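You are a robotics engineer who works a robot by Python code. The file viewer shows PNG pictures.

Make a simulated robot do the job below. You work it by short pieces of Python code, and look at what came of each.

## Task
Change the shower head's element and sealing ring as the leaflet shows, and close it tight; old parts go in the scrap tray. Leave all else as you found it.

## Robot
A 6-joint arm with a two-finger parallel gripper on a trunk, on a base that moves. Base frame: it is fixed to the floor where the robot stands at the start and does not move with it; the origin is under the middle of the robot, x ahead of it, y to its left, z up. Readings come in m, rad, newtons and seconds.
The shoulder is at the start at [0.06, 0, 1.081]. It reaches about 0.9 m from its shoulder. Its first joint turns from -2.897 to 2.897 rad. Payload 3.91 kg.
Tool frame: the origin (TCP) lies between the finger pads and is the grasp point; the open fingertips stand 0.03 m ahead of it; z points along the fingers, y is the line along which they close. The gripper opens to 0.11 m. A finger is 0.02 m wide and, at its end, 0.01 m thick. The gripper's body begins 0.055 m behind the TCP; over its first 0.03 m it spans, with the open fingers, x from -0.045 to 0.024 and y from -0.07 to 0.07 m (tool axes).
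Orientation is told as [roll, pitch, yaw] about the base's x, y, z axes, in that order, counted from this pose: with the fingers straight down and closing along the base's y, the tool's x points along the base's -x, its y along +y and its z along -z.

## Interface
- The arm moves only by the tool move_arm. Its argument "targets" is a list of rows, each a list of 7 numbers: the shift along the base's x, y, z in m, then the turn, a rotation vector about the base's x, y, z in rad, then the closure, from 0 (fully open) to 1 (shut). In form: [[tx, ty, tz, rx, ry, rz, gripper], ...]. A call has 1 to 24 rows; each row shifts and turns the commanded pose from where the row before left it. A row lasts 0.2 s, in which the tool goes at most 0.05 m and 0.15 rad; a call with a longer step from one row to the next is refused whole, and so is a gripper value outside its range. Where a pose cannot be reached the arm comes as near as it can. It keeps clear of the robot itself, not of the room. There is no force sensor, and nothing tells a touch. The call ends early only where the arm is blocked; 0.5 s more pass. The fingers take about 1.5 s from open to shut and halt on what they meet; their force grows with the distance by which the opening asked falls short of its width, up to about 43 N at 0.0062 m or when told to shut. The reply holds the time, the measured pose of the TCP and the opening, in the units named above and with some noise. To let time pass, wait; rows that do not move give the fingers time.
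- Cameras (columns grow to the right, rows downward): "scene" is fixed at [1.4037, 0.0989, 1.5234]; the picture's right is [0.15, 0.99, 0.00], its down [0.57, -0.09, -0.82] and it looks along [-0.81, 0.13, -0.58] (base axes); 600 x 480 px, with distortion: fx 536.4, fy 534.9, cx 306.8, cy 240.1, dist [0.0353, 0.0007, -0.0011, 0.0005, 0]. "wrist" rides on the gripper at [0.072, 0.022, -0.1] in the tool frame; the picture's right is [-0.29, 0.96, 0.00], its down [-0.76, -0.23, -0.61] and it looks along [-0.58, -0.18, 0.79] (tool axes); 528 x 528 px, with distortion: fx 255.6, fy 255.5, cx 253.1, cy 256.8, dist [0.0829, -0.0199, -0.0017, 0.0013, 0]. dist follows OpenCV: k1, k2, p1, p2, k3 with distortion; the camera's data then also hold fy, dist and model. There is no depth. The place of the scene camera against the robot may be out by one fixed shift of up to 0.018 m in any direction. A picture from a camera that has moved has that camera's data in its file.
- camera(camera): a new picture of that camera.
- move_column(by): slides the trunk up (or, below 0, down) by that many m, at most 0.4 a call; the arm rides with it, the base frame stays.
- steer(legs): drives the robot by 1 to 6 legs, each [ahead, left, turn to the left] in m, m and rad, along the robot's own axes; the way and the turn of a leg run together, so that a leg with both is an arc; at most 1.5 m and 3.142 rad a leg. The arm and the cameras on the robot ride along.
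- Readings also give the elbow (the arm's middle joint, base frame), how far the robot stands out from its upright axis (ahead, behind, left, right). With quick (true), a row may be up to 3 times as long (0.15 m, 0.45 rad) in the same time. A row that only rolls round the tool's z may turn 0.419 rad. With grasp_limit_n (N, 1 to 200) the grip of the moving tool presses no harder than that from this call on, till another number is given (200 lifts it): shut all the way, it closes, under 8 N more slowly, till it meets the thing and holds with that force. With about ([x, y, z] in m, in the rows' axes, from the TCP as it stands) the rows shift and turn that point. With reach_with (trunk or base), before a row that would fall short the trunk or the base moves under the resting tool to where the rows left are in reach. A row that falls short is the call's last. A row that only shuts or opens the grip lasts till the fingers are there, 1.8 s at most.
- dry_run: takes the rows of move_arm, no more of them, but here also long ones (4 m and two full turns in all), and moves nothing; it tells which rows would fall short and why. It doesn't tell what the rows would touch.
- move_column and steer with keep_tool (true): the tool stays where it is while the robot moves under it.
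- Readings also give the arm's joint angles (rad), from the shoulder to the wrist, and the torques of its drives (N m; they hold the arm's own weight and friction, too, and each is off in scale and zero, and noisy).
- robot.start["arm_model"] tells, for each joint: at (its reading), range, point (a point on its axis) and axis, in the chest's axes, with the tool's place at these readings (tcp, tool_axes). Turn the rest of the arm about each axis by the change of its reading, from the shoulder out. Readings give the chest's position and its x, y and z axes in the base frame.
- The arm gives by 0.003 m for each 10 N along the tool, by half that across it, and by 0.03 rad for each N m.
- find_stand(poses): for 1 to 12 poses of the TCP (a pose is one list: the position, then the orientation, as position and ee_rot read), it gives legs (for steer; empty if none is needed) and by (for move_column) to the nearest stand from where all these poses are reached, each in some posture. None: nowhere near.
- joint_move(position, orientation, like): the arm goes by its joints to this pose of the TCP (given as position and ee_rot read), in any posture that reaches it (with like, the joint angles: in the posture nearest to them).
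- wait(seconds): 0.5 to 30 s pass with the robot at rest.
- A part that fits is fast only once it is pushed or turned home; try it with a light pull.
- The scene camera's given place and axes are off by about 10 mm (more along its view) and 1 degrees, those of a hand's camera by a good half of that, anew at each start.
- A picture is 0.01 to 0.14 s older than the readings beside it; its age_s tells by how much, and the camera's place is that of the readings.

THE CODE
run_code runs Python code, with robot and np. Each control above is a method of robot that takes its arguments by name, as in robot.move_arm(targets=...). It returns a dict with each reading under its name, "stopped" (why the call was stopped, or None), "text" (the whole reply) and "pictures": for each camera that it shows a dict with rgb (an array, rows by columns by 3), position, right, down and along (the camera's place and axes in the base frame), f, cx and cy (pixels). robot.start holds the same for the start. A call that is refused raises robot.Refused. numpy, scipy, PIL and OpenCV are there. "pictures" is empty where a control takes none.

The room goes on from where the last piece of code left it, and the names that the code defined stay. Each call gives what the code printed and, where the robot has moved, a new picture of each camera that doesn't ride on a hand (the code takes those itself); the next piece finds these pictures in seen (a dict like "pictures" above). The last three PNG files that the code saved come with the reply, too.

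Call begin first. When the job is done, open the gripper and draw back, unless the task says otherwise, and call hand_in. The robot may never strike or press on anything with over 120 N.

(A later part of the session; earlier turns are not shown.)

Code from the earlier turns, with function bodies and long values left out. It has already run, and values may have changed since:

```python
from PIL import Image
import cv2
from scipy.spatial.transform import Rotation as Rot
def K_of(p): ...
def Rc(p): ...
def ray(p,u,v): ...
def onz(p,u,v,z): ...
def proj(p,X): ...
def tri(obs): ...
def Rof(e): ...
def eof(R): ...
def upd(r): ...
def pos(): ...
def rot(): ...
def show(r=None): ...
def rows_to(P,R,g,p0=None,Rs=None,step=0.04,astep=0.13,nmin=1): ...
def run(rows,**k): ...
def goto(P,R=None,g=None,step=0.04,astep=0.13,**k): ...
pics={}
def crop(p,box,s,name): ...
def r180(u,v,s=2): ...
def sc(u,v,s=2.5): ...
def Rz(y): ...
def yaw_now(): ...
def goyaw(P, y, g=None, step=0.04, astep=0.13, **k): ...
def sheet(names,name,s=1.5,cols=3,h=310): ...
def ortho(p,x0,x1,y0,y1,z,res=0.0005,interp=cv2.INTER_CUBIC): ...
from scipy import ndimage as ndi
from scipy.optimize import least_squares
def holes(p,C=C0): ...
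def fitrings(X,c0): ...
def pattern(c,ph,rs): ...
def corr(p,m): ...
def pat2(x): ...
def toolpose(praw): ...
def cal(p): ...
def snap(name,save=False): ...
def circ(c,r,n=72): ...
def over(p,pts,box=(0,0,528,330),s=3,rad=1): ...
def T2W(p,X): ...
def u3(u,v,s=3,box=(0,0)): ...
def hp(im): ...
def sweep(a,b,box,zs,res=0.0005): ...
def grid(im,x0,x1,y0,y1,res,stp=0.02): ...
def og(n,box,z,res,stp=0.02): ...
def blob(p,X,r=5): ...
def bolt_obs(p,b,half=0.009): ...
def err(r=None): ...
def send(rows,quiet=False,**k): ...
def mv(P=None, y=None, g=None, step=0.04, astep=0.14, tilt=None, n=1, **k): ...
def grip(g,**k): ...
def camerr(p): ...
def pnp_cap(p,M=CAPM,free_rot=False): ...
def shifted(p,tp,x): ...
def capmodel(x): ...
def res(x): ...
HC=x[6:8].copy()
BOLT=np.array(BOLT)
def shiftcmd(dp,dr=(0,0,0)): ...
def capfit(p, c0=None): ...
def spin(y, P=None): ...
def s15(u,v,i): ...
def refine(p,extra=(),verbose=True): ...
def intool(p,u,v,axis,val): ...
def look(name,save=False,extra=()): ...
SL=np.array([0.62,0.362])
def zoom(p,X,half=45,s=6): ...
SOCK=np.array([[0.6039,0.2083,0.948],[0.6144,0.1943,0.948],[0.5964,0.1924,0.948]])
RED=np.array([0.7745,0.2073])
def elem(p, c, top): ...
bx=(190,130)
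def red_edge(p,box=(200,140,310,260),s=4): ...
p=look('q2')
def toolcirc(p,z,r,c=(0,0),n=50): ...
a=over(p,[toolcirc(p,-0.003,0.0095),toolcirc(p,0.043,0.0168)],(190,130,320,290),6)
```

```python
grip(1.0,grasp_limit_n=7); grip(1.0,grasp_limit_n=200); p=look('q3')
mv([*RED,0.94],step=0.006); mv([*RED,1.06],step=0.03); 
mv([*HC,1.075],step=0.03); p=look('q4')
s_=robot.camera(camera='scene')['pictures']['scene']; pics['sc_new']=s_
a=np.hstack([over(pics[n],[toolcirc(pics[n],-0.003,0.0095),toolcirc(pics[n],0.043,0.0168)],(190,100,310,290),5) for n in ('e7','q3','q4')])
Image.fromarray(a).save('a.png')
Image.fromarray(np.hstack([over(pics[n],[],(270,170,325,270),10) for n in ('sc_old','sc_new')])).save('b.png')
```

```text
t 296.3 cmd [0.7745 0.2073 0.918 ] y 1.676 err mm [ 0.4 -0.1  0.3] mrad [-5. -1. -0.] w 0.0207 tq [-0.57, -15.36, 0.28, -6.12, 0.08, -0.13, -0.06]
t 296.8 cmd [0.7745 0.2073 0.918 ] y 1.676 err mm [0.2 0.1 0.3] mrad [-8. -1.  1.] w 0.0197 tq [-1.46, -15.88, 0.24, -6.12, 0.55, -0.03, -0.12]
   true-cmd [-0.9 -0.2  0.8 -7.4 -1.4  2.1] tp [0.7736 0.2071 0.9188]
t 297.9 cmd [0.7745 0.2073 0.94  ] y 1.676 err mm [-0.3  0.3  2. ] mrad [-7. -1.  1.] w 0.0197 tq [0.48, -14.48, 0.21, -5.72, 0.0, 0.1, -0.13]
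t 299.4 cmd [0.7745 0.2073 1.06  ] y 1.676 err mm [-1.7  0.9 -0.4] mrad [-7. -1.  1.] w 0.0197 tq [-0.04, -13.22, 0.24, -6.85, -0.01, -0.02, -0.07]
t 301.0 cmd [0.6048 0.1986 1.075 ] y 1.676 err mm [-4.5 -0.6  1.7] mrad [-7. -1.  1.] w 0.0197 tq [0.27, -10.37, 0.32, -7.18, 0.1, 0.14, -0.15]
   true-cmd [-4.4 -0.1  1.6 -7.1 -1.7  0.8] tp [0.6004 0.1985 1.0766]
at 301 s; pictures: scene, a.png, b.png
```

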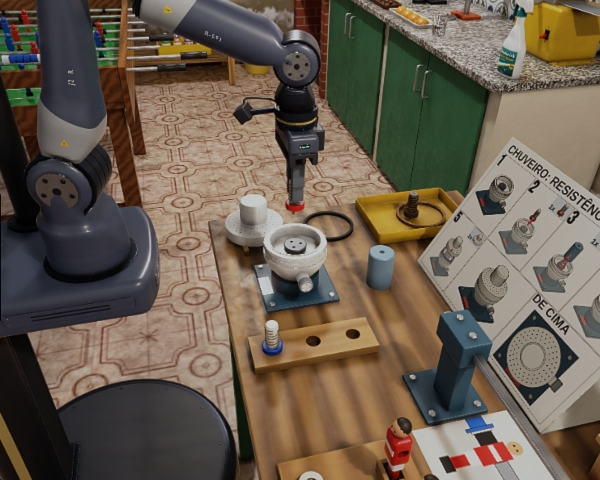

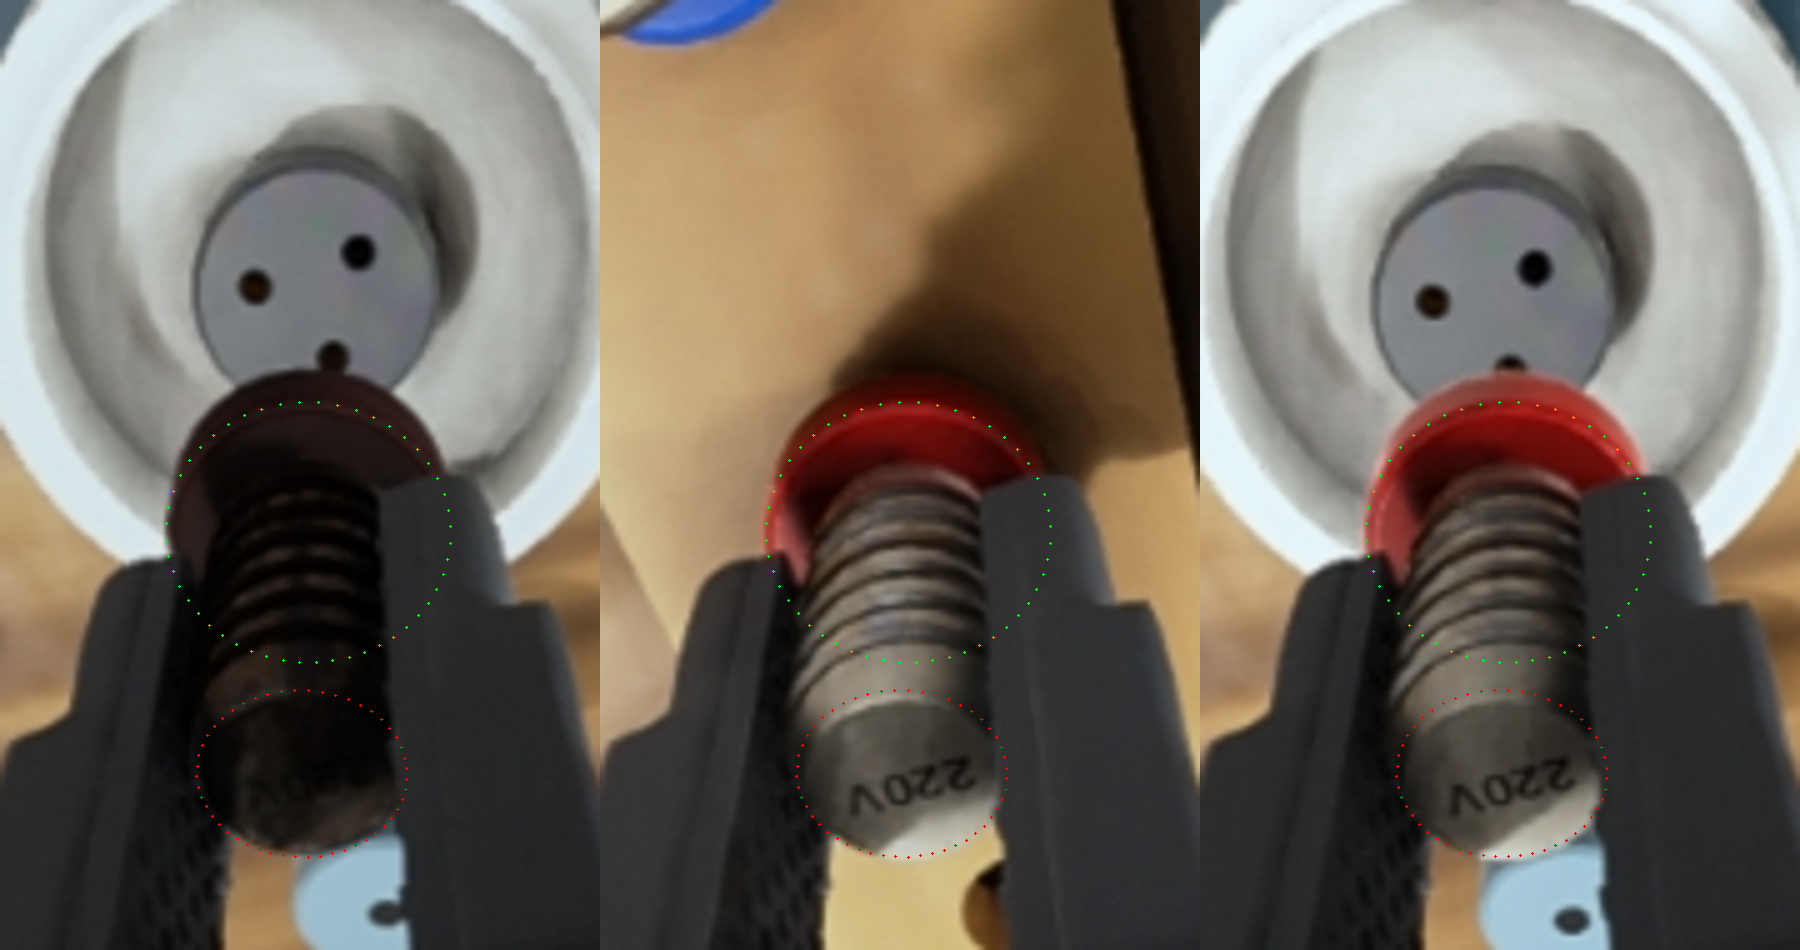

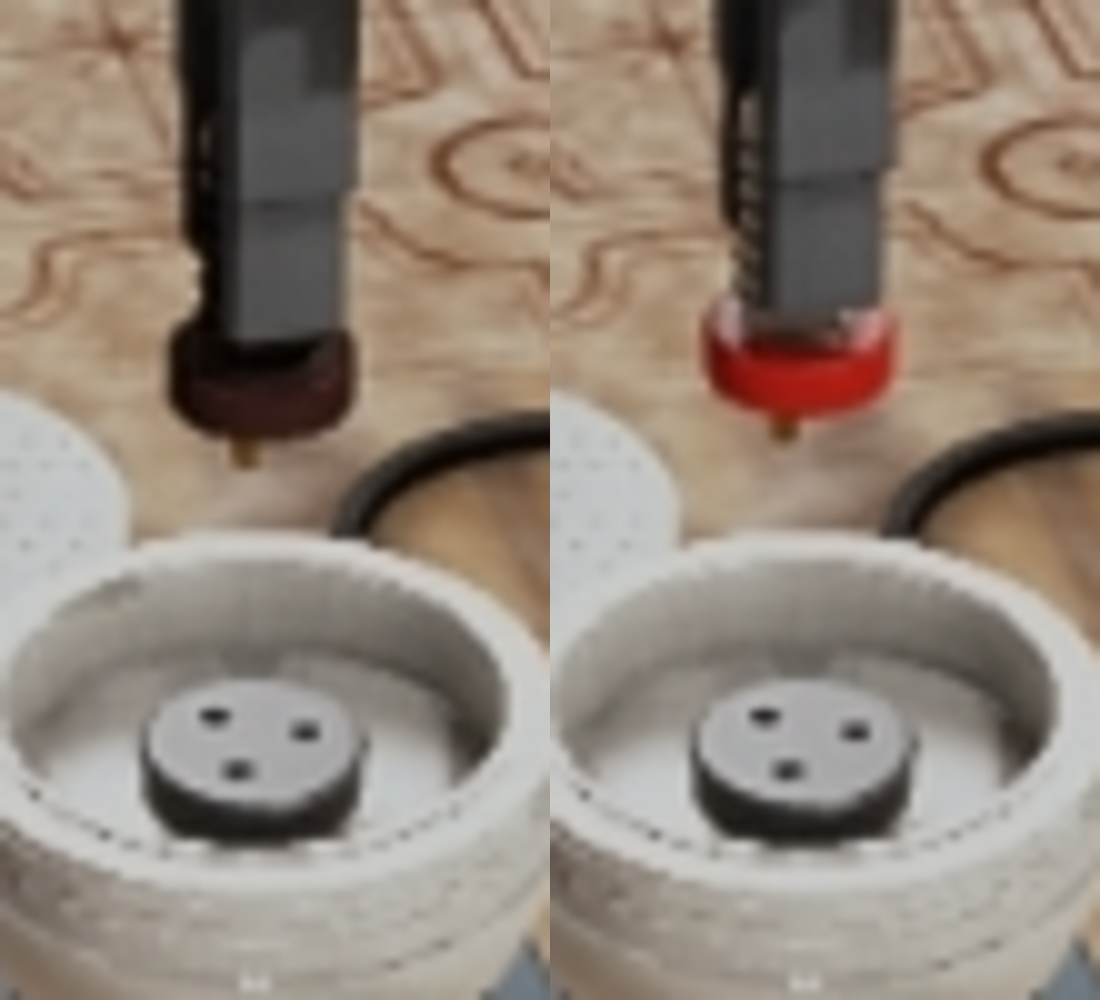

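```python
def dark_obs(p,X,half=0.0042):
    res=0.0001; im=ortho(p,X[0]-half,X[0]+half,X[1]-half,X[1]+half,X[2],res).astype(float)[...,2]
    lo=im[35:50,35:50].mean(); b=np.r_[im[0],im[-1],im[:,0],im[:,-1]]
    if b.min()<lo+15: return None
    m=im<(lo+b.min()+0.0)/2+5; v,u=ndi.center_of_mass(m)
    return proj(p,[X[0]-half+u*res,X[1]+half-v*res,X[2]])[0]
def edges(p,c,r,az,srch=3.0,thr=8):
    g=ndi.gaussian_filter(p['rgb'].astype(float).mean(2),0.6)
    P=np.c_[c[0]+r*np.cos(az),c[1]+r*np.sin(az),np.full(len(az),c[2])]
    P2=np.c_[c[0]+r*np.cos(az+.01),c[1]+r*np.sin(az+.01),np.full(len(az),c[2])]
    Po=np.c_[c[0]+1.02*r*np.cos(az),c[1]+1.02*r*np.sin(az),np.full(len(az),c[2])]
    U=proj(p,P); T=proj(p,P2)-U; T/=np.linalg.norm(T,axis=1)[:,None]; N=np.c_[T[:,1],-T[:,0]]
    N*=np.sign(((proj(p,Po)-U)*N).sum(1))[:,None]
    t=np.arange(-srch-.5,srch+.51,0.125); out=[]
    for a,u,n in zip(az,U,N):
        pts=u+t[:,None]*n
        if pts.min()<1 or pts[:,0].max()>526: continue
        v=ndi.map_coordinates(g,[pts[:,1],pts[:,0]],order=1); d=v[8:]-v[:-8]; tt=t[4:-4]
        out.append((a,u,n,tt,d))
    return out
def pick(E,sign,thr=10):
    o=[]
    for a,u,n,tt,d in E:
        d=d*sign; k=d.argmax()
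        if d[k]<thr or k<2 or k>len(d)-3: continue
        m=(d>0.6*d[k])&(abs(tt-tt[k])<1.5); s=(tt[m]*(d[m]-.6*d[k])).sum()/(d[m]-.6*d[k]).sum()
        o.append((a,*(u+s*n),*n))
    return np.array(o).reshape(-1,5)
def eres(p,c,r,O):
    P=np.c_[c[0]+r*np.cos(O[:,0]),c[1]+r*np.sin(O[:,0]),np.full(len(O),c[2])]
    return ((proj(p,P)-O[:,1:3])*O[:,3:5]).sum(1)
def camaz(p): d=p['position'][:2]-HC; return np.arctan2(d[1],d[0])
ns=['j0','j1','j2']
OB={}
for n in ns:
    p=pics[n]; az=camaz(p)+np.radians(np.arange(-100,101,4))
    pts=[(b,bolt_obs(p,b)) for b in BOLT]+[(h,dark_obs(p,h)) for h in SOCK]
    OB[n]=([(X,u) for X,u in pts if u is not None],pick(edges(p,[*HC,0.958],0.047,az),+1)); print(n,len(OB[n][0]),len(OB[n][1]))
def f(x):
    o=[]
    for i,n in enumerate(ns):
        p=pics[n]; d=x[4+6*i:10+6*i]; q=shifted(p,p['tp'],d); pts,E=OB[n]
        o+=[(proj(q,[X for X,_ in pts])-np.array([u for _,u in pts])).ravel()/0.2,eres(q,x[:3],x[3],E)/0.3,d/np.array([.0007]*3+[.0015]*3)]
    return np.concatenate(o)
s=least_squares(f,np.r_[HC,0.958,0.047,np.zeros(18)],x_scale=.001,loss='soft_l1'); print(s.x[:4],(s.x[4:].reshape(-1,6)*1000).round(1),np.std(s.fun))
LIP=s.x[:4].copy()
```

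```text
j0 5 38
j1 4 38
j2 5 38
[0.6049 0.1984 0.9574 0.047 ] [[-0.1  0.1  0.2 -0.4 -0.2 -0.3]
 [-0.2 -0.   0.3 -0.3 -0.9  0.9]
 [ 0.5 -0.1  0.2  0.1  3.  -0.6]] 1.9440901762285976
at 301 s; pictures: none, as the robot has not moved
```

```python
def fine(p,use_sock=True,span=75,verbose=True):
    base=cal(p['rawp']) if 'rawp' in p else p
    q=p
    for it in range(2):
        az=camaz(q)+np.radians(np.arange(-span,span+1,3))
        pts=[(b,bolt_obs(q,b)) for b in BOLT]+([(h,dark_obs(q,h)) for h in SOCK] if use_sock else [])
        pts=[(X,u) for X,u in pts if u is not None]
        E=pick(edges(q,LIP[:3],LIP[3],az),+1,15)
        def f(d):
            w=shifted(p,p['tp'],d); o=[eres(w,LIP[:3],LIP[3],E)/0.3,d/np.array([.001]*3+[.0015]*3)]
            if pts: o.append((proj(w,[X for X,_ in pts])-np.array([u for _,u in pts])).ravel()/0.2)
            return np.concatenate(o)
        s=least_squares(f,np.zeros(6),x_scale=.001,loss='cauchy'); d=s.x
        q=shifted(p,p['tp'],d); q['tp']=p['tp']+d[:3]; q['tR']=Rot.from_rotvec(d[3:]).as_matrix()@p['tR']
    q['fit']=(len(pts),len(E),round(float(np.median(abs(s.fun))),2))
    return q
def tip(q,L=0.062): return q['tp']+q['tR'][:,2]*L
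def rep(q,y,L=0.062):
    print('   tcp-HC',((q['tp'][:2]-HC)*1000).round(2),'tip-HC',((tip(q,L)[:2]-HC)*1000).round(2),'z %.4f'%q['tp'][2],'tilt',(Rot.from_matrix(q['tR']@Rz(y).T).as_rotvec()*1000).round(1),q['fit'])
for n in ('e5','e6','e7','q4'):
    rep(fine(pics[n],use_sock=False),1.676)
shiftcmd([-0.002,0,0.001],[-0.006,-0.001,0])
mv([*HC,1.035],step=0.015); q=fine(look('q5'),False); rep(q,1.676)
mv([*HC,1.018],step=0.006); q=fine(look('q6'),False); rep(q,1.676)
```

```text
tcp-HC [0.28 0.77] tip-HC [0.12 0.72] z 0.9986 tilt [-0.7  2.5 -2.2] (2, 46, 0.41)
   tcp-HC [-1.19  0.64] tip-HC [-1.45  0.6 ] z 1.0084 tilt [-0.7  4.2 -0. ] (2, 49, 0.39)
   tcp-HC [0.9  1.11] tip-HC [0.7  1.05] z 1.0756 tilt [-1.   3.2 -0.7] (2, 45, 0.49)
   tcp-HC [-4.13 -0.1 ] tip-HC [-4.05 -0.53] z 1.0769 tilt [-6.9 -1.2 -0.9] (2, 46, 0.34)
t 302.5 cmd [0.6048 0.1986 1.035 ] y 1.676 err mm [-1.1  0.1 -0.5] mrad [-2. -1.  2.] w 0.0197 tq [0.36, -10.83, 0.24, -6.65, 0.05, 0.1, -0.13]
   true-cmd [-1.2  0.3 -1.3 -0.2 -3.3  0.1] tp [0.6035 0.1989 1.0337]
   tcp-HC [-0.92  0.29] tip-HC [-0.76  0.28] z 1.0344 tilt [-0.2 -2.6 -1.4] (2, 46, 0.4)
t 303.5 cmd [0.6048 0.1986 1.018 ] y 1.676 err mm [ 0.  -0.1  0.4] mrad [ 0. -3.  2.] w 0.0197 tq [0.53, -10.57, 0.18, -6.51, -0.01, -0.02, -0.15]
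   true-cmd [-0.2  0.9 -0.5  2.6 -1.9  0.2] tp [0.6045 0.1995 1.0175]
   tcp-HC [-0.11  1.1 ] tip-HC [-0.03  1.23] z 1.0174 tilt [ 2.1 -1.3 -0.2] (2, 44, 0.36)
at 304 s; pictures: scene
```

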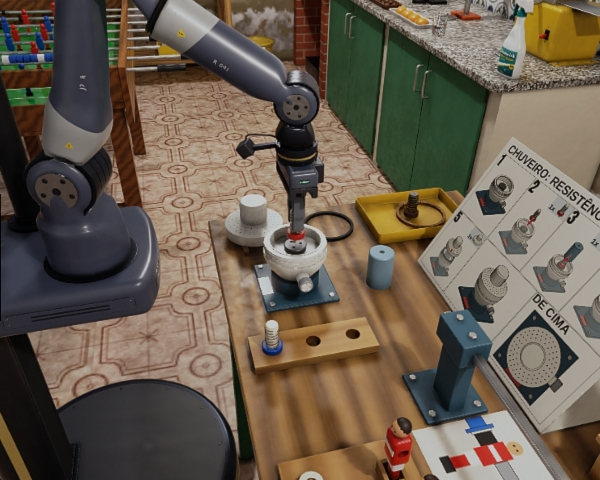

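```python
TG=np.array([0.0001,0.0003])
shiftcmd([0,0.0006,0])
mv([*HC,1.0125],step=0.004); q=fine(look('q7'),False); rep(q,1.676)
```

```text
t 304.2 cmd [0.6048 0.1986 1.0125] y 1.676 err mm [ 1.4  0.7 -2. ] mrad [-2. -1.  2.] w 0.0197 tq [0.39, -11.48, 0.31, -6.04, 0.07, -0.02, -0.16]
   true-cmd [-0.3  0.6 -2.5  0.7 -3.5  1. ] tp [0.6044 0.1992 1.01  ]
   tcp-HC [0.21 0.77] tip-HC [0.26 0.8 ] z 1.0100 tilt [ 0.5 -0.8  0.4] (2, 49, 0.39)
at 304 s; pictures: scene
```

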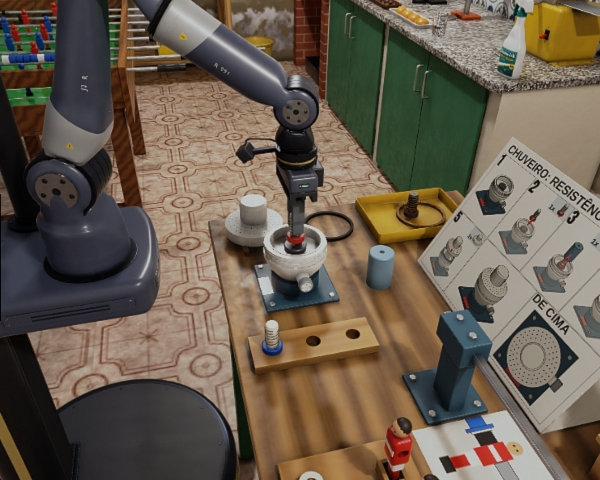

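```python
for z in np.arange(1.010,0.995,-0.002):
    mv([*HC,z]); q=fine(snap('q8'),False); rep(q,1.676)
    if q['tp'][2]-z>0.003: break
```

```text
t 304.7 cmd [0.6048 0.1986 1.01  ] y 1.676 err mm [-0.4  1.3 -0.9] mrad [ 0. -1.  2.] w 0.0197 tq [-0.05, -10.99, 0.34, -5.92, 0.05, 0.01, -0.13]
   tcp-HC [-0.19  0.38] tip-HC [-0.1   0.45] z 1.0086 tilt [ 1.1 -1.4 -0.2] (2, 48, 0.38)
t 305.1 cmd [0.6048 0.1986 1.008 ] y 1.676 err mm [-0.7  1.  -0.3] mrad [-2. -1.  2.] w 0.0197 tq [-0.39, -11.18, 0.33, -6.2, 0.01, 0.02, -0.1]
   tcp-HC [-0.44  0.81] tip-HC [-0.32  0.79] z 1.0071 tilt [-0.3 -1.9 -1.4] (2, 48, 0.44)
t 305.6 cmd [0.6048 0.1986 1.006 ] y 1.676 err mm [ 1.  -0.3 -0.7] mrad [ 0. -1.  2.] w 0.0197 tq [0.06, -11.14, 0.33, -5.83, 0.01, -0.02, -0.1]
   tcp-HC [0.19 0.23] tip-HC [0.26 0.31] z 1.0045 tilt [ 1.2 -1.1  0.4] (2, 49, 0.36)
t 306.1 cmd [0.6048 0.1986 1.004 ] y 1.676 err mm [ 2.3  1.1 -2. ] mrad [-2. -1.  2.] w 0.0197 tq [0.42, -11.24, 0.29, -5.92, -0.1, -0.12, -0.15]
   tcp-HC [0.64 0.38] tip-HC [0.63 0.35] z 1.0022 tilt [-0.4  0.2 -1.5] (2, 48, 0.36)
t 306.8 cmd [0.6048 0.1986 1.002 ] y 1.676 err mm [-0.5  0.2 -1.4] mrad [-2. -1.  2.] w 0.0197 tq [-0.45, -10.94, 0.23, -6.16, -0.03, 0.08, -0.08]
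   tcp-HC [0.06 0.29] tip-HC [0.15 0.29] z 1.0005 tilt [ 0.1 -1.4 -1.9] (2, 49, 0.42)
t 307.4 cmd [0.6048 0.1986 1.    ] y 1.676 err mm [ 0.5  0.3 -0.2] mrad [-4.  1.  2.] w 0.0197 tq [-0.74, -11.7, 0.29, -6.92, 0.55, -0.38, -0.11]
   tcp-HC [0.46 0.18] tip-HC [0.42 0.08] z 0.9988 tilt [-1.5  0.7 -1.5] (2, 46, 0.43)
t 307.8 cmd [0.6048 0.1986 0.998 ] y 1.676 err mm [0.5 0.3 1.8] mrad [-4.  1.  2.] w 0.0197 tq [-0.6, -9.51, 0.28, -5.6, 0.23, -0.39, -0.07]
   tcp-HC [0.51 0.15] tip-HC [0.46 0.06] z 0.9986 tilt [-1.5  0.8 -2.4] (2, 49, 0.41)
t 308.2 cmd [0.6048 0.1986 0.996 ] y 1.676 err mm [0.5 0.4 3.8] mrad [-4.  1.  2.] w 0.0197 tq [-0.48, -8.11, 0.29, -5.6, 0.34, -0.91, -0.2]
   tcp-HC [0.5  0.17] tip-HC [0.46 0.07] z 0.9987 tilt [-1.6  0.6 -1.8] (2, 47, 0.36)
at 308 s; pictures: scene
```

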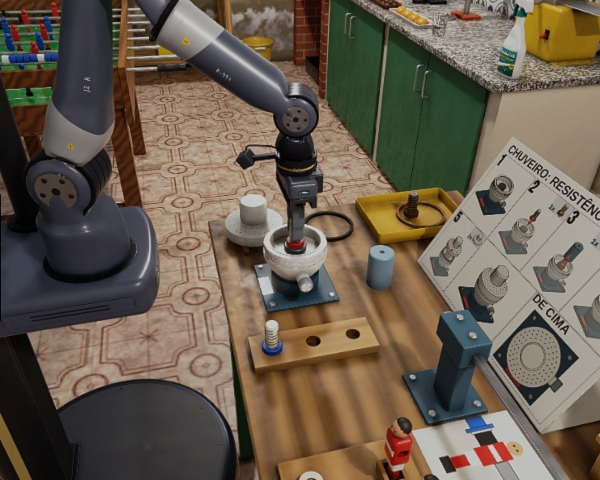

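```python
mv([*HC,0.992],step=0.002); robot.wait(seconds=0.5); q=fine(snap('q9'),False); rep(q,1.676)
mv([*HC,0.998],step=0.003); q=fine(snap('q10'),False); rep(q,1.676)
a=np.hstack([over(pics[n],[toolcirc(pics[n],-0.003,0.0095),toolcirc(pics[n],0.043,0.0168)],(190,130,310,290),5) for n in ('e5','q4','q10')])
Image.fromarray(a).save('a.png')
```

```text
t 308.9 cmd [0.6048 0.1986 0.992 ] y 1.676 err mm [0.5 0.3 7.8] mrad [-2. -1.  2.] w 0.0197 tq [-0.35, -4.95, 0.21, -1.62, 0.35, -0.67, -0.21]
   tcp-HC [0.51 0.12] tip-HC [0.45 0.08] z 0.9986 tilt [-0.7  0.9 -1.8] (2, 46, 0.4)
t 310.0 cmd [0.6048 0.1986 0.998 ] y 1.676 err mm [0.5 0.3 1.8] mrad [-2.  1. -0.] w 0.0197 tq [-0.56, -9.97, 0.33, -5.02, 0.23, -0.37, -0.14]
   tcp-HC [0.55 0.09] tip-HC [0.48 0.04] z 0.9986 tilt [-0.7  1.1 -2.6] (2, 45, 0.49)
at 310 s; pictures: scene, a.png
```

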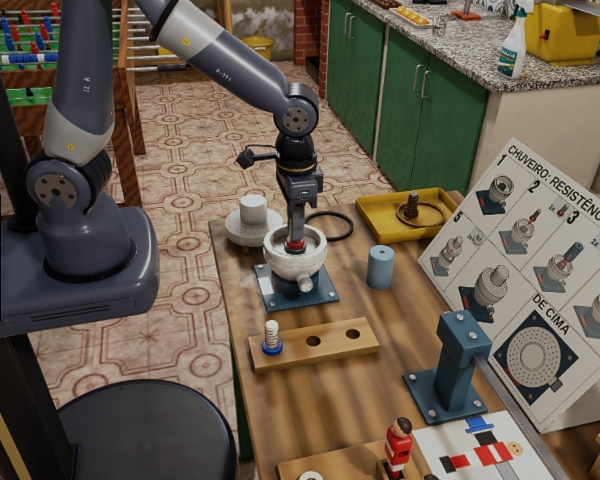

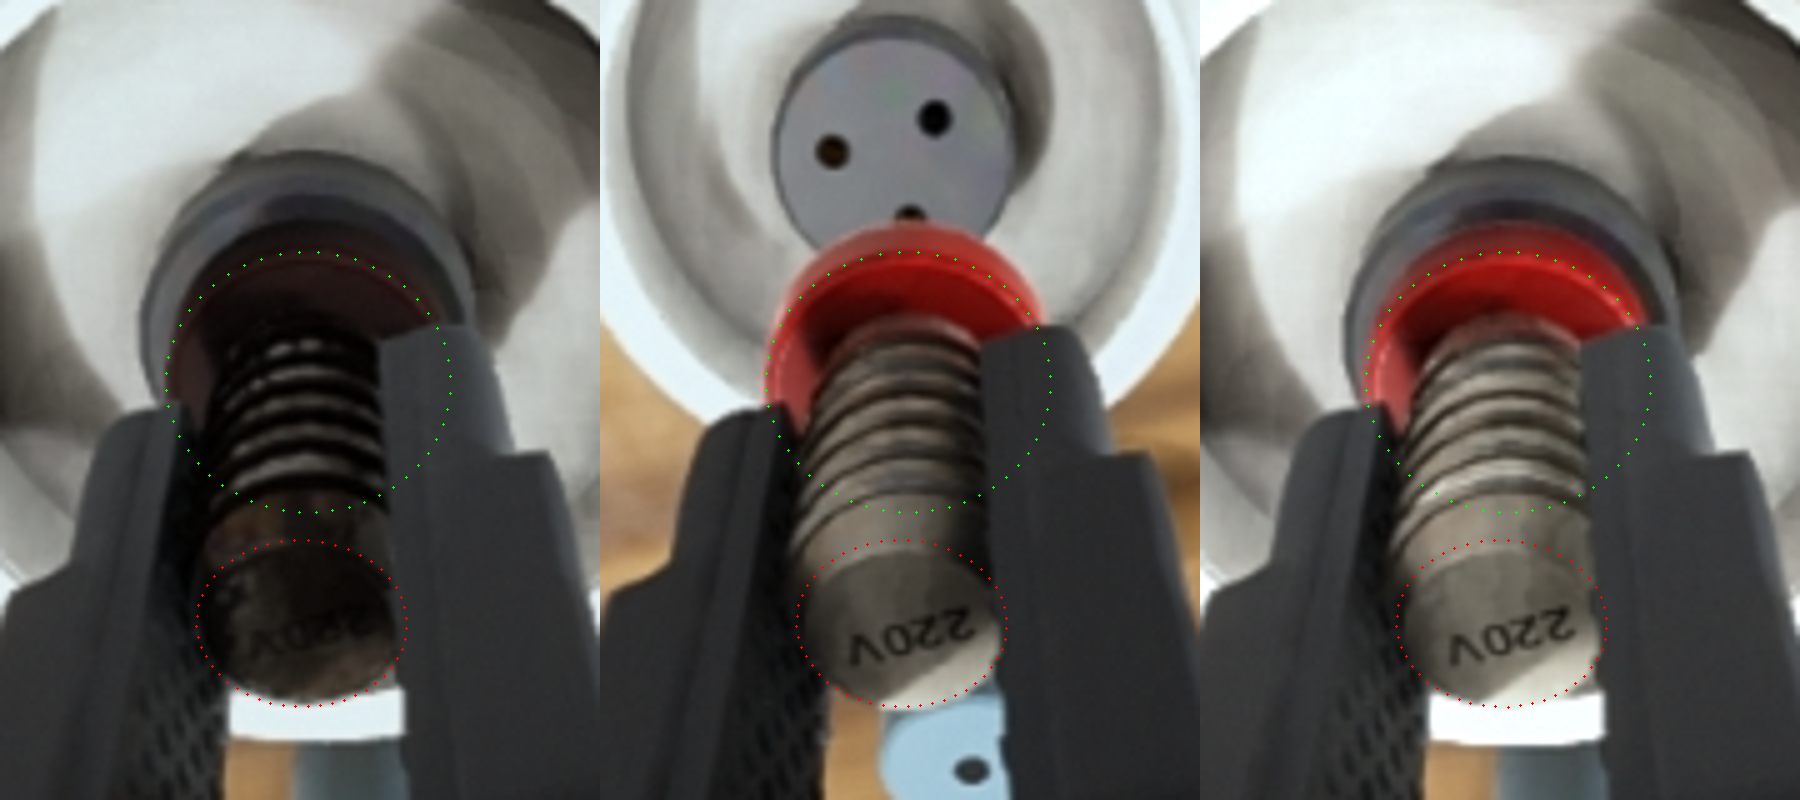

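```python
for z in (1.000,1.001,1.002):
    mv([*HC,z]); q=fine(snap('q11'),False); rep(q,1.676)
mv([*HC,0.993],step=0.002); robot.wait(seconds=0.5); q=fine(snap('q12'),False); rep(q,1.676)
mv([*HC,0.9985],step=0.003); grip(0.55); mv([*HC,1.045],step=0.012); p=look('q13')
mv([*HC,1.045],0.3); p=look('q14')
b=(HC[0]-.02,HC[0]+.01999,HC[1]-.01999,HC[1]+.02)
Image.fromarray(np.vstack([np.hstack([og(n,b,z,0.0001,0.01) for n in ('e0','q13','e2','q14')]) for z in (1.002,0.956)])).save('a.png')
```

```text
t 310.4 cmd [0.6048 0.1986 1.    ] y 1.676 err mm [ 0.5  0.3 -0.2] mrad [-4.  1. -0.] w 0.0197 tq [-0.55, -12.87, 0.16, -6.69, 0.25, -0.16, -0.18]
   tcp-HC [0.48 0.18] tip-HC [0.44 0.09] z 0.9987 tilt [-1.5  0.7 -2.7] (2, 47, 0.37)
t 310.7 cmd [0.6048 0.1986 1.001 ] y 1.676 err mm [ 0.5  0.4 -1.2] mrad [-4.  1. -0.] w 0.0197 tq [-0.31, -13.09, 0.23, -9.0, 0.38, -0.71, -0.21]
   tcp-HC [0.52 0.24] tip-HC [0.45 0.07] z 0.9986 tilt [-2.8  1.1 -2.3] (2, 47, 0.42)
t 311.3 cmd [0.6048 0.1986 1.002 ] y 1.676 err mm [ 0.1  0.4 -0.9] mrad [-4. -1.  2.] w 0.0197 tq [-0.49, -11.83, 0.32, -6.56, 0.01, -0.12, -0.07]
   tcp-HC [0.2  0.37] tip-HC [0.25 0.34] z 1.0013 tilt [-0.6 -0.9 -0.6] (2, 49, 0.41)
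t 312.5 cmd [0.6048 0.1986 0.993 ] y 1.676 err mm [-0.2  0.9  5.4] mrad [-4.  1.  2.] w 0.0197 tq [-0.35, -5.23, 0.31, -3.72, 0.17, -1.0, -0.14]
   tcp-HC [0.47 0.52] tip-HC [0.4  0.42] z 0.9983 tilt [-1.7  1.2 -0.8] (2, 47, 0.45)
t 313.7 cmd [0.6048 0.1986 0.9985] y 1.676 err mm [-0.3  1.  -0.1] mrad [-4. -1.  2.] w 0.0197 tq [-0.77, -11.83, 0.26, -6.34, 0.1, -0.23, -0.08]
t 314.5 cmd [0.6048 0.1986 0.9985] y 1.676 err mm [-0.3  1.3 -0.6] mrad [6. 2. 2.] w 0.0498 tq [-0.18, -11.17, 0.37, -5.43, 0.03, -0.03, -0.07]
t 315.9 cmd [0.6048 0.1986 1.045 ] y 1.676 err mm [1.2 0.6 0.1] mrad [7. 1. 1.] w 0.0498 tq [-0.36, -11.0, 0.26, -6.25, 0.05, -0.06, -0.08]
   true-cmd [0.6 1.7 0.3 5.6 0.5 0.2] tp [0.6054 0.2004 1.0453]
t 318.4 cmd [0.6048 0.1986 1.045 ] y 0.300 err mm [ 1.7  0.1 -0.7] mrad [ 3. -1.  1.] w 0.0498 tq [-0.4, -10.07, 0.21, -6.62, -0.06, 0.09, -0.15]
   true-cmd [ 0.9  0.4 -1.2  2.3 -2.2 -1.6] tp [0.6056 0.199  1.0438]
at 318 s; pictures: scene, a.png
```

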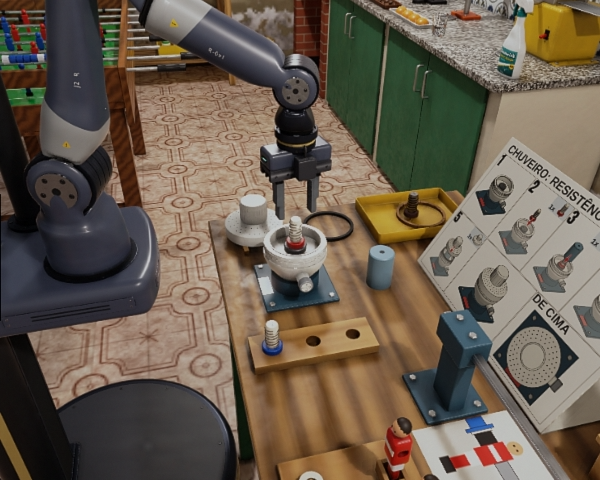

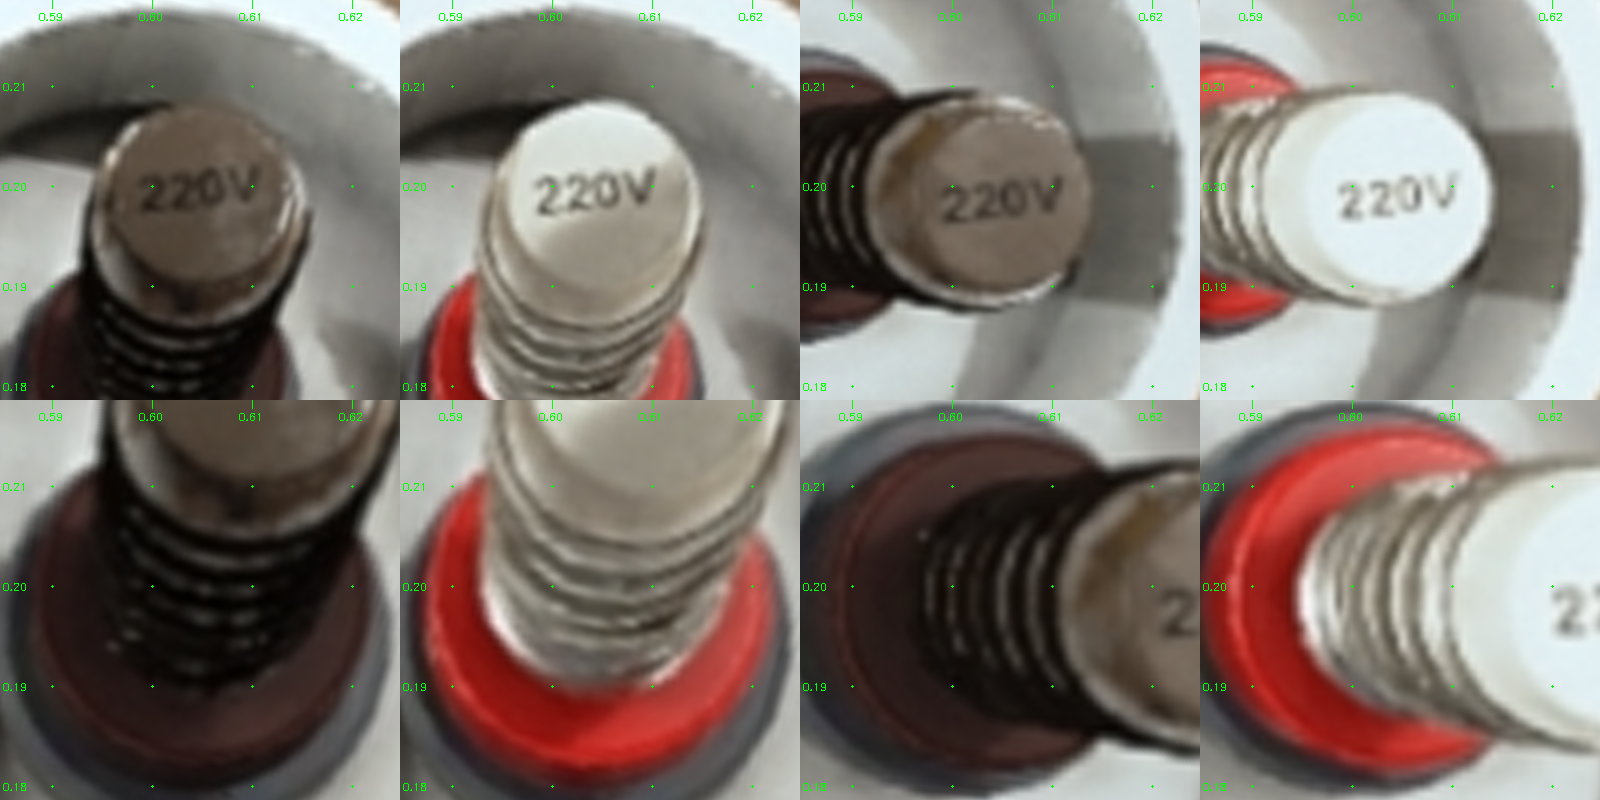

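```python
mv([*HC,1.08],1.0,g=0.2); mv([*SL,1.06],1.676); mv([*SL,0.96],step=0.025); p=look('s7')
mv([*SL,0.918],step=0.014); p=look('s8')
def sleeve_top(p,zt):
    # dark dot on the sleeve's top, in tool axes
    X0=p['tp']+p['tR']@np.array([0,0,zt]); half=0.009; res=0.0001
    im=ortho(p,X0[0]-half,X0[0]+half,X0[1]-half,X0[1]+half,X0[2],res).astype(float)
    k=im[...,2]-im[...,0]; c=k[80:100,80:100].mean(); m=k<c+8; lab,_=ndi.label(m); m=lab==lab[90,90]
    v,u=ndi.center_of_mass(m); X=np.array([X0[0]-half+u*res,X0[1]+half-v*res,X0[2]])
    return (p['tR'].T@(X-p['tp'])*1000).round(2), round(2*np.sqrt(m.sum()/np.pi)*0.1,2)
for n in ('s3','s5','s6','s8'): print(n,sleeve_top(pics[n],-0.0087))
sheet(['s6','s8'],'a',cols=2)
```

```text
t 319.9 cmd [0.6048 0.1986 1.08  ] y 1.000 err mm [2.  0.7 0.8] mrad [ 5. -1.  7.] w 0.0878 tq [-0.37, -10.31, 0.31, -6.5, 0.01, -0.04, -0.13]
t 321.4 cmd [0.62  0.362 1.06 ] y 1.676 err mm [0.2 0.8 0.4] mrad [ 3. -2.  5.] w 0.0878 tq [0.07, -17.67, 0.2, -7.06, 0.01, -0.07, -0.08]
t 322.8 cmd [0.62  0.362 0.96 ] y 1.676 err mm [-2.3  0.2 -1.6] mrad [ 3. -2.  3.] w 0.0878 tq [-0.03, -18.73, 0.25, -6.34, 0.03, -0.04, -0.1]
   true-cmd [-1.5  1.  -3.5  3.5 -3.6  4.1] tp [0.6185 0.363  0.9565]
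t 324.0 cmd [0.62  0.362 0.918] y 1.676 err mm [ 1.3  1.4 -1. ] mrad [ 3. -2.  3.] w 0.0878 tq [0.3, -19.05, 0.31, -6.3, 0.05, -0.04, -0.16]
   true-cmd [ 0.6  1.4 -0.8  2.3 -3.2  2.7] tp [0.6206 0.3634 0.9172]
s3 (array([ 0.66,  0.42, -8.7 ]), np.float64(8.88))
s5 (array([ 0.76,  0.4 , -8.7 ]), np.float64(8.8))
s6 (array([ 0.55,  0.42, -8.7 ]), np.float64(9.23))
s8 (array([ 1.33,  1.46, -8.71]), np.float64(8.93))
at 324 s; pictures: scene, a.png
```

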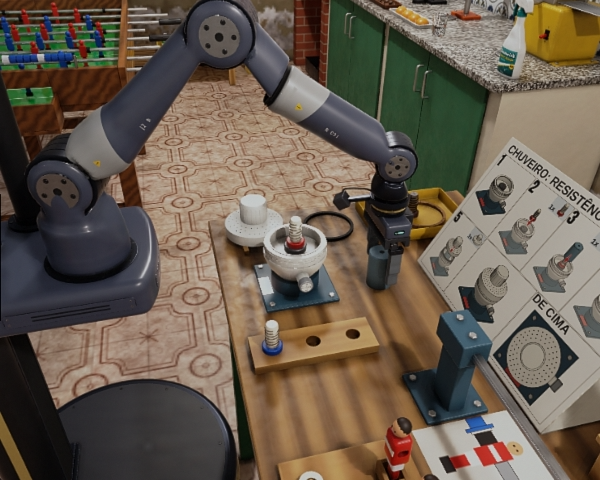

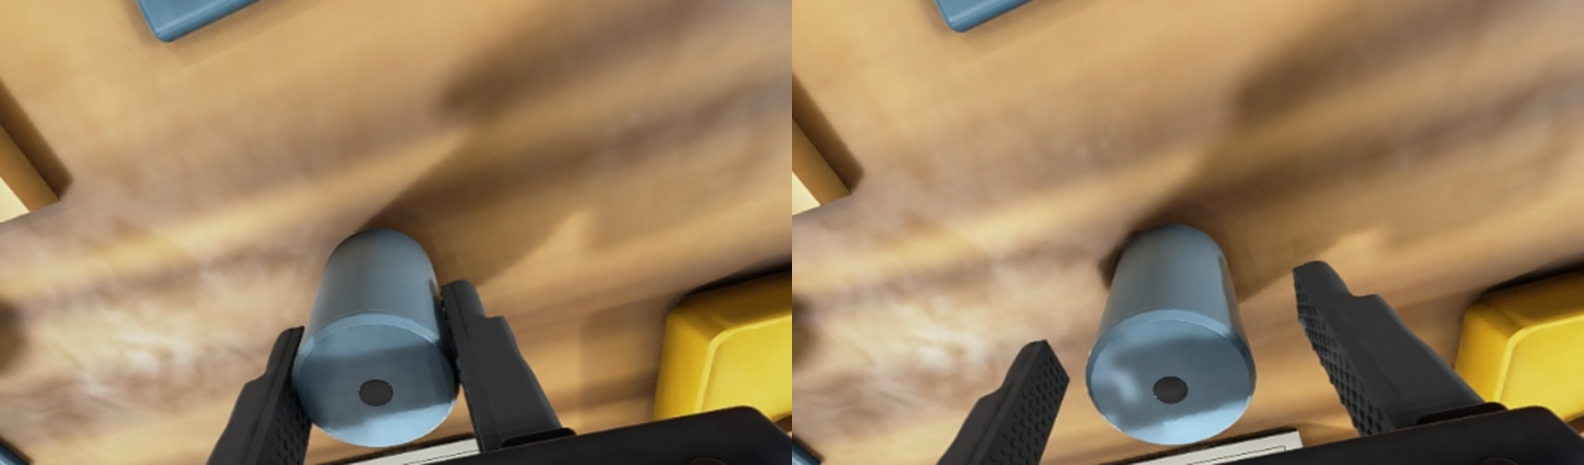

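```python
grip(1.0,grasp_limit_n=7); grip(1.0,grasp_limit_n=200)
mv([*SL,0.95],step=0.012); mv([*SL,1.10],step=0.035); mv([*HC,1.10],step=0.03); 
mv([*HC,1.08],step=0.01); p=look('s9'); print(sleeve_top(p,-0.0087)); q=fine(p,False,span=70); rep(q,1.676,0.068)
print('ref'); rep(fine(pics['s3'],False,span=70),1.676,0.068)
a=np.hstack([over(pics[n],[toolcirc(pics[n],0.068,0.0245)],(170,90,330,310),5) for n in ('s3','s9')]); Image.fromarray(a).save('a.png')
```

```text
t 327.0 cmd [0.62  0.362 0.918] y 1.676 err mm [0.5 0.1 0.4] mrad [2. 1. 4.] w 0.0488 tq [0.17, -18.93, 0.21, -6.0, 0.05, 0.03, -0.12]
t 328.5 cmd [0.62  0.362 0.918] y 1.676 err mm [-0.5  0.1 -0.5] mrad [3. 2. 1.] w 0.0482 tq [-0.21, -17.31, 0.3, -5.71, 0.06, 0.25, -0.13]
t 329.6 cmd [0.62  0.362 0.95 ] y 1.676 err mm [ 2.1 -0.  -0.7] mrad [-1. -0.  4.] w 0.0482 tq [-0.32, -18.61, 0.25, -6.15, -0.04, 0.09, -0.06]
t 331.0 cmd [0.62  0.362 1.1  ] y 1.676 err mm [-2.6  0.2 -0.1] mrad [-1. -0.  4.] w 0.0482 tq [0.22, -16.89, 0.29, -7.59, 0.08, -0.01, -0.12]
t 332.7 cmd [0.6048 0.1986 1.1   ] y 1.676 err mm [0.3 1.4 0.3] mrad [-1. -0.  4.] w 0.0482 tq [-0.47, -10.46, 0.28, -7.45, 0.02, 0.08, -0.07]
t 333.6 cmd [0.6048 0.1986 1.08  ] y 1.676 err mm [-0.4 -0.2 -1.7] mrad [-1. -1.  4.] w 0.0482 tq [-0.1, -10.72, 0.27, -6.88, 0.05, 0.02, -0.12]
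   true-cmd [-0.9  0.5 -1.6  0.5  1.5  3.8] tp [0.6038 0.1991 1.0784]
(array([ 2.05,  0.48, -8.7 ]), np.float64(8.96))
   tcp-HC [-0.73  0.54] tip-HC [-0.84  0.56] z 1.0796 tilt [0.3 1.6 3.4] (2, 46, 0.37)
ref
   tcp-HC [-0.05  0.6 ] tip-HC [-0.16  0.34] z 1.0016 tilt [-3.9  1.6 -3.1] (2, 47, 0.36)
at 334 s; pictures: scene, a.png
```

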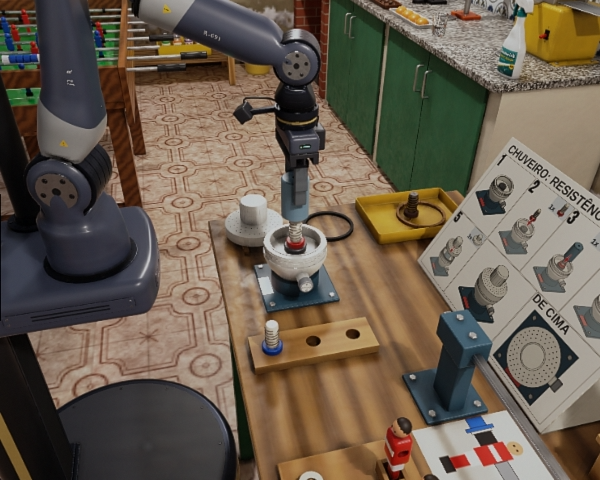

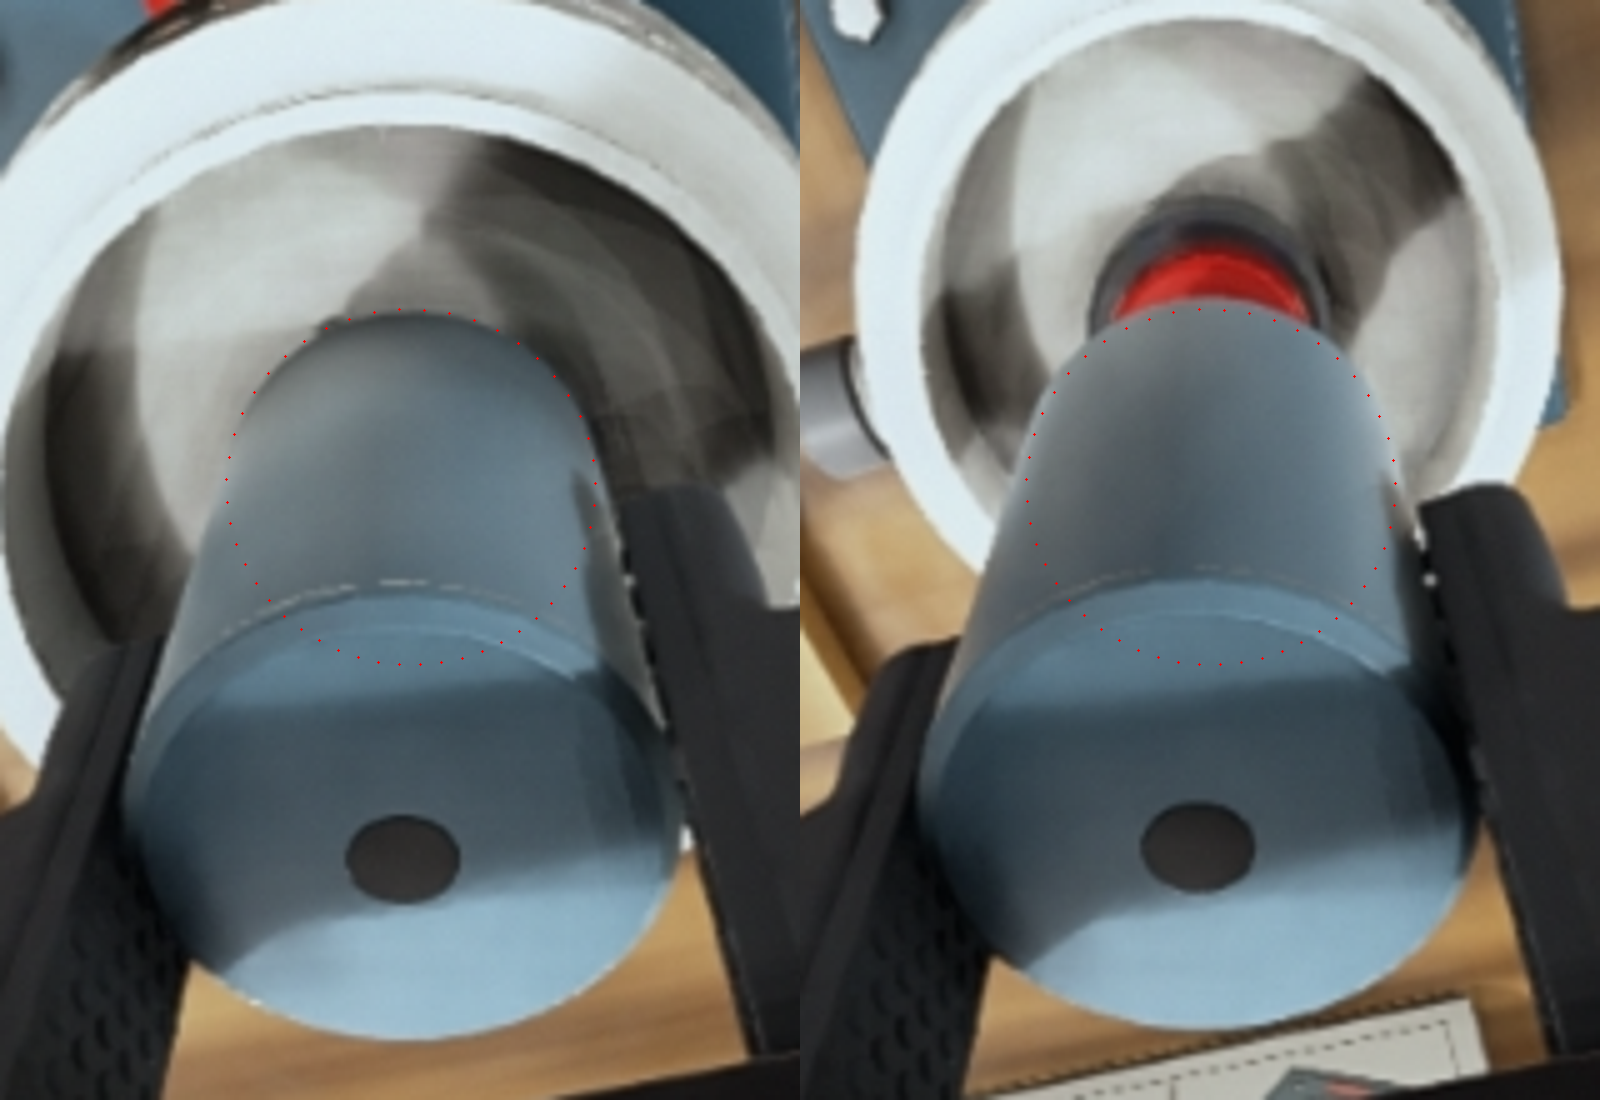

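```python
TS=HC+np.array([-0.0003,0.0018])
mv([*TS,1.04],step=0.01); q=fine(snap('s10'),False,span=70); rep(q,1.676,0.068)
mv([*TS,1.021],step=0.006); q=fine(snap('s10'),False,span=70); rep(q,1.676,0.068)
```

```text
t 335.7 cmd [0.6045 0.2004 1.04  ] y 1.676 err mm [ 0.2 -0.4 -1.5] mrad [-1. -0.  4.] w 0.0482 tq [0.34, -10.58, 0.28, -6.67, 0.05, 0.01, -0.13]
   tcp-HC [-0.02  2.8 ] tip-HC [-0.23  2.67] z 1.0385 tilt [-1.9  3.1  1.8] (2, 47, 0.41)
t 337.1 cmd [0.6045 0.2004 1.021 ] y 1.676 err mm [ 0.8  0.2 -1.3] mrad [-1. -0.  4.] w 0.0482 tq [-0.19, -11.55, 0.27, -6.01, 0.01, -0.02, -0.07]
   tcp-HC [0.43 2.3 ] tip-HC [0.2 2.3] z 1.0195 tilt [-0.   3.4  1.1] (2, 46, 0.34)
at 337 s; pictures: scene
```

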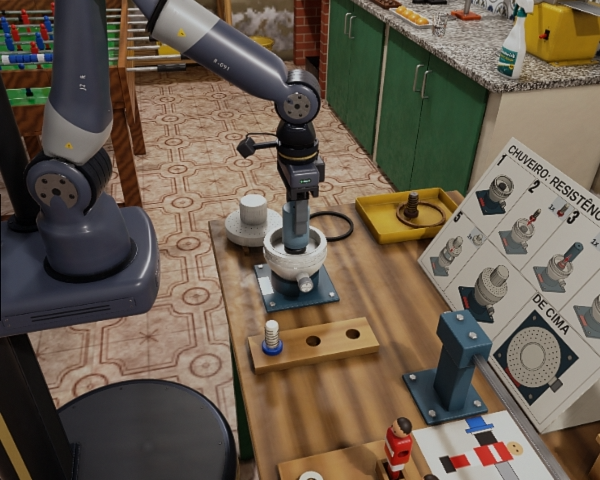

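```python
shiftcmd([0.0004,0.0004,-0.001])
for z in np.arange(1.017,0.996,-0.002):
    mv([*TS,z]); q=fine(snap('s11'),False,span=70); rep(q,1.676,0.068)
    if q['tp'][2]-z>0.003: break
```

```text
t 337.6 cmd [0.6045 0.2004 1.017 ] y 1.676 err mm [-0.4  1.2 -0.3] mrad [-1. -1.  4.] w 0.0482 tq [-0.05, -11.31, 0.18, -5.98, 0.03, -0.02, -0.1]
   tcp-HC [-1.04  3.17] tip-HC [-1.2   3.19] z 1.0167 tilt [ 0.3  2.4 -1. ] (2, 46, 0.37)
t 338.1 cmd [0.6045 0.2004 1.015 ] y 1.676 err mm [-1.8  0.9  0.3] mrad [-1. -0.  4.] w 0.0482 tq [0.12, -10.7, 0.29, -5.97, 0.0, -0.01, -0.09]
   tcp-HC [-0.39  2.5 ] tip-HC [-0.66  2.43] z 1.0154 tilt [-1.   4.   2.7] (2, 47, 0.39)
t 338.8 cmd [0.6045 0.2004 1.013 ] y 1.676 err mm [0.3 0.3 0. ] mrad [-1. -0.  4.] w 0.0482 tq [0.45, -10.84, 0.26, -6.38, 0.13, -0.05, -0.14]
   tcp-HC [-0.36  2.02] tip-HC [-0.5   1.86] z 1.0124 tilt [-2.3  2.1  1.8] (2, 46, 0.32)
t 339.2 cmd [0.6045 0.2004 1.011 ] y 1.676 err mm [0.1 0.5 1.5] mrad [-3. -1.  4.] w 0.0482 tq [-0.61, -11.01, 0.3, -6.4, 0.09, -0.03, -0.07]
   tcp-HC [-0.21  2.45] tip-HC [-0.37  2.23] z 1.0110 tilt [-3.3  2.4  2.7] (2, 46, 0.51)
t 339.7 cmd [0.6045 0.2004 1.009 ] y 1.676 err mm [ 0.4 -0.4  0.6] mrad [-1. -0.  4.] w 0.0482 tq [0.39, -11.06, 0.27, -5.96, 0.09, 0.0, -0.14]
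   tcp-HC [0.16 1.67] tip-HC [0.05 1.61] z 1.0084 tilt [-0.8  1.5 -0.3] (2, 46, 0.45)
t 340.3 cmd [0.6045 0.2004 1.007 ] y 1.676 err mm [ 0.   0.2 -0.4] mrad [-1. -1.  4.] w 0.0482 tq [-0.41, -11.02, 0.11, -6.08, -0.01, 0.07, -0.08]
   tcp-HC [-0.01  2.47] tip-HC [-0.17  2.42] z 1.0063 tilt [-0.8  2.3  0.6] (2, 46, 0.35)
t 340.9 cmd [0.6045 0.2004 1.005 ] y 1.676 err mm [-1.4  0.1 -0.3] mrad [-1. -1.  4.] w 0.0482 tq [0.3, -11.79, 0.3, -5.82, 0.18, -0.08, -0.15]
   tcp-HC [-0.42  2.1 ] tip-HC [-0.54  2.  ] z 1.0036 tilt [-1.6  1.7  1.1] (2, 47, 0.48)
t 341.6 cmd [0.6045 0.2004 1.003 ] y 1.676 err mm [-0.5 -1.   1.7] mrad [-3. -1.  4.] w 0.0482 tq [-0.52, -10.67, 0.3, -6.19, 0.25, -0.2, -0.09]
   tcp-HC [-0.3   2.28] tip-HC [-0.43  2.15] z 1.0025 tilt [-1.9  1.9  1.7] (2, 47, 0.53)
t 342.1 cmd [0.6045 0.2004 1.001 ] y 1.676 err mm [0.3 0.4 2.3] mrad [-1. -1.  4.] w 0.0482 tq [-0.83, -10.21, 0.23, -5.96, 0.49, -0.54, -0.06]
   tcp-HC [0.19 1.82] tip-HC [0.07 1.74] z 1.0019 tilt [-1.2  1.8  0.3] (2, 46, 0.45)
t 342.5 cmd [0.6045 0.2004 0.999 ] y 1.676 err mm [0.6 0.2 4.3] mrad [-1. -1.  4.] w 0.0482 tq [-0.76, -7.84, 0.26, -4.59, 0.29, -0.36, -0.1]
   tcp-HC [0.45 1.51] tip-HC [0.3  1.47] z 1.0021 tilt [-0.6  2.2 -0.9] (2, 47, 0.47)
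at 343 s; pictures: scene
```

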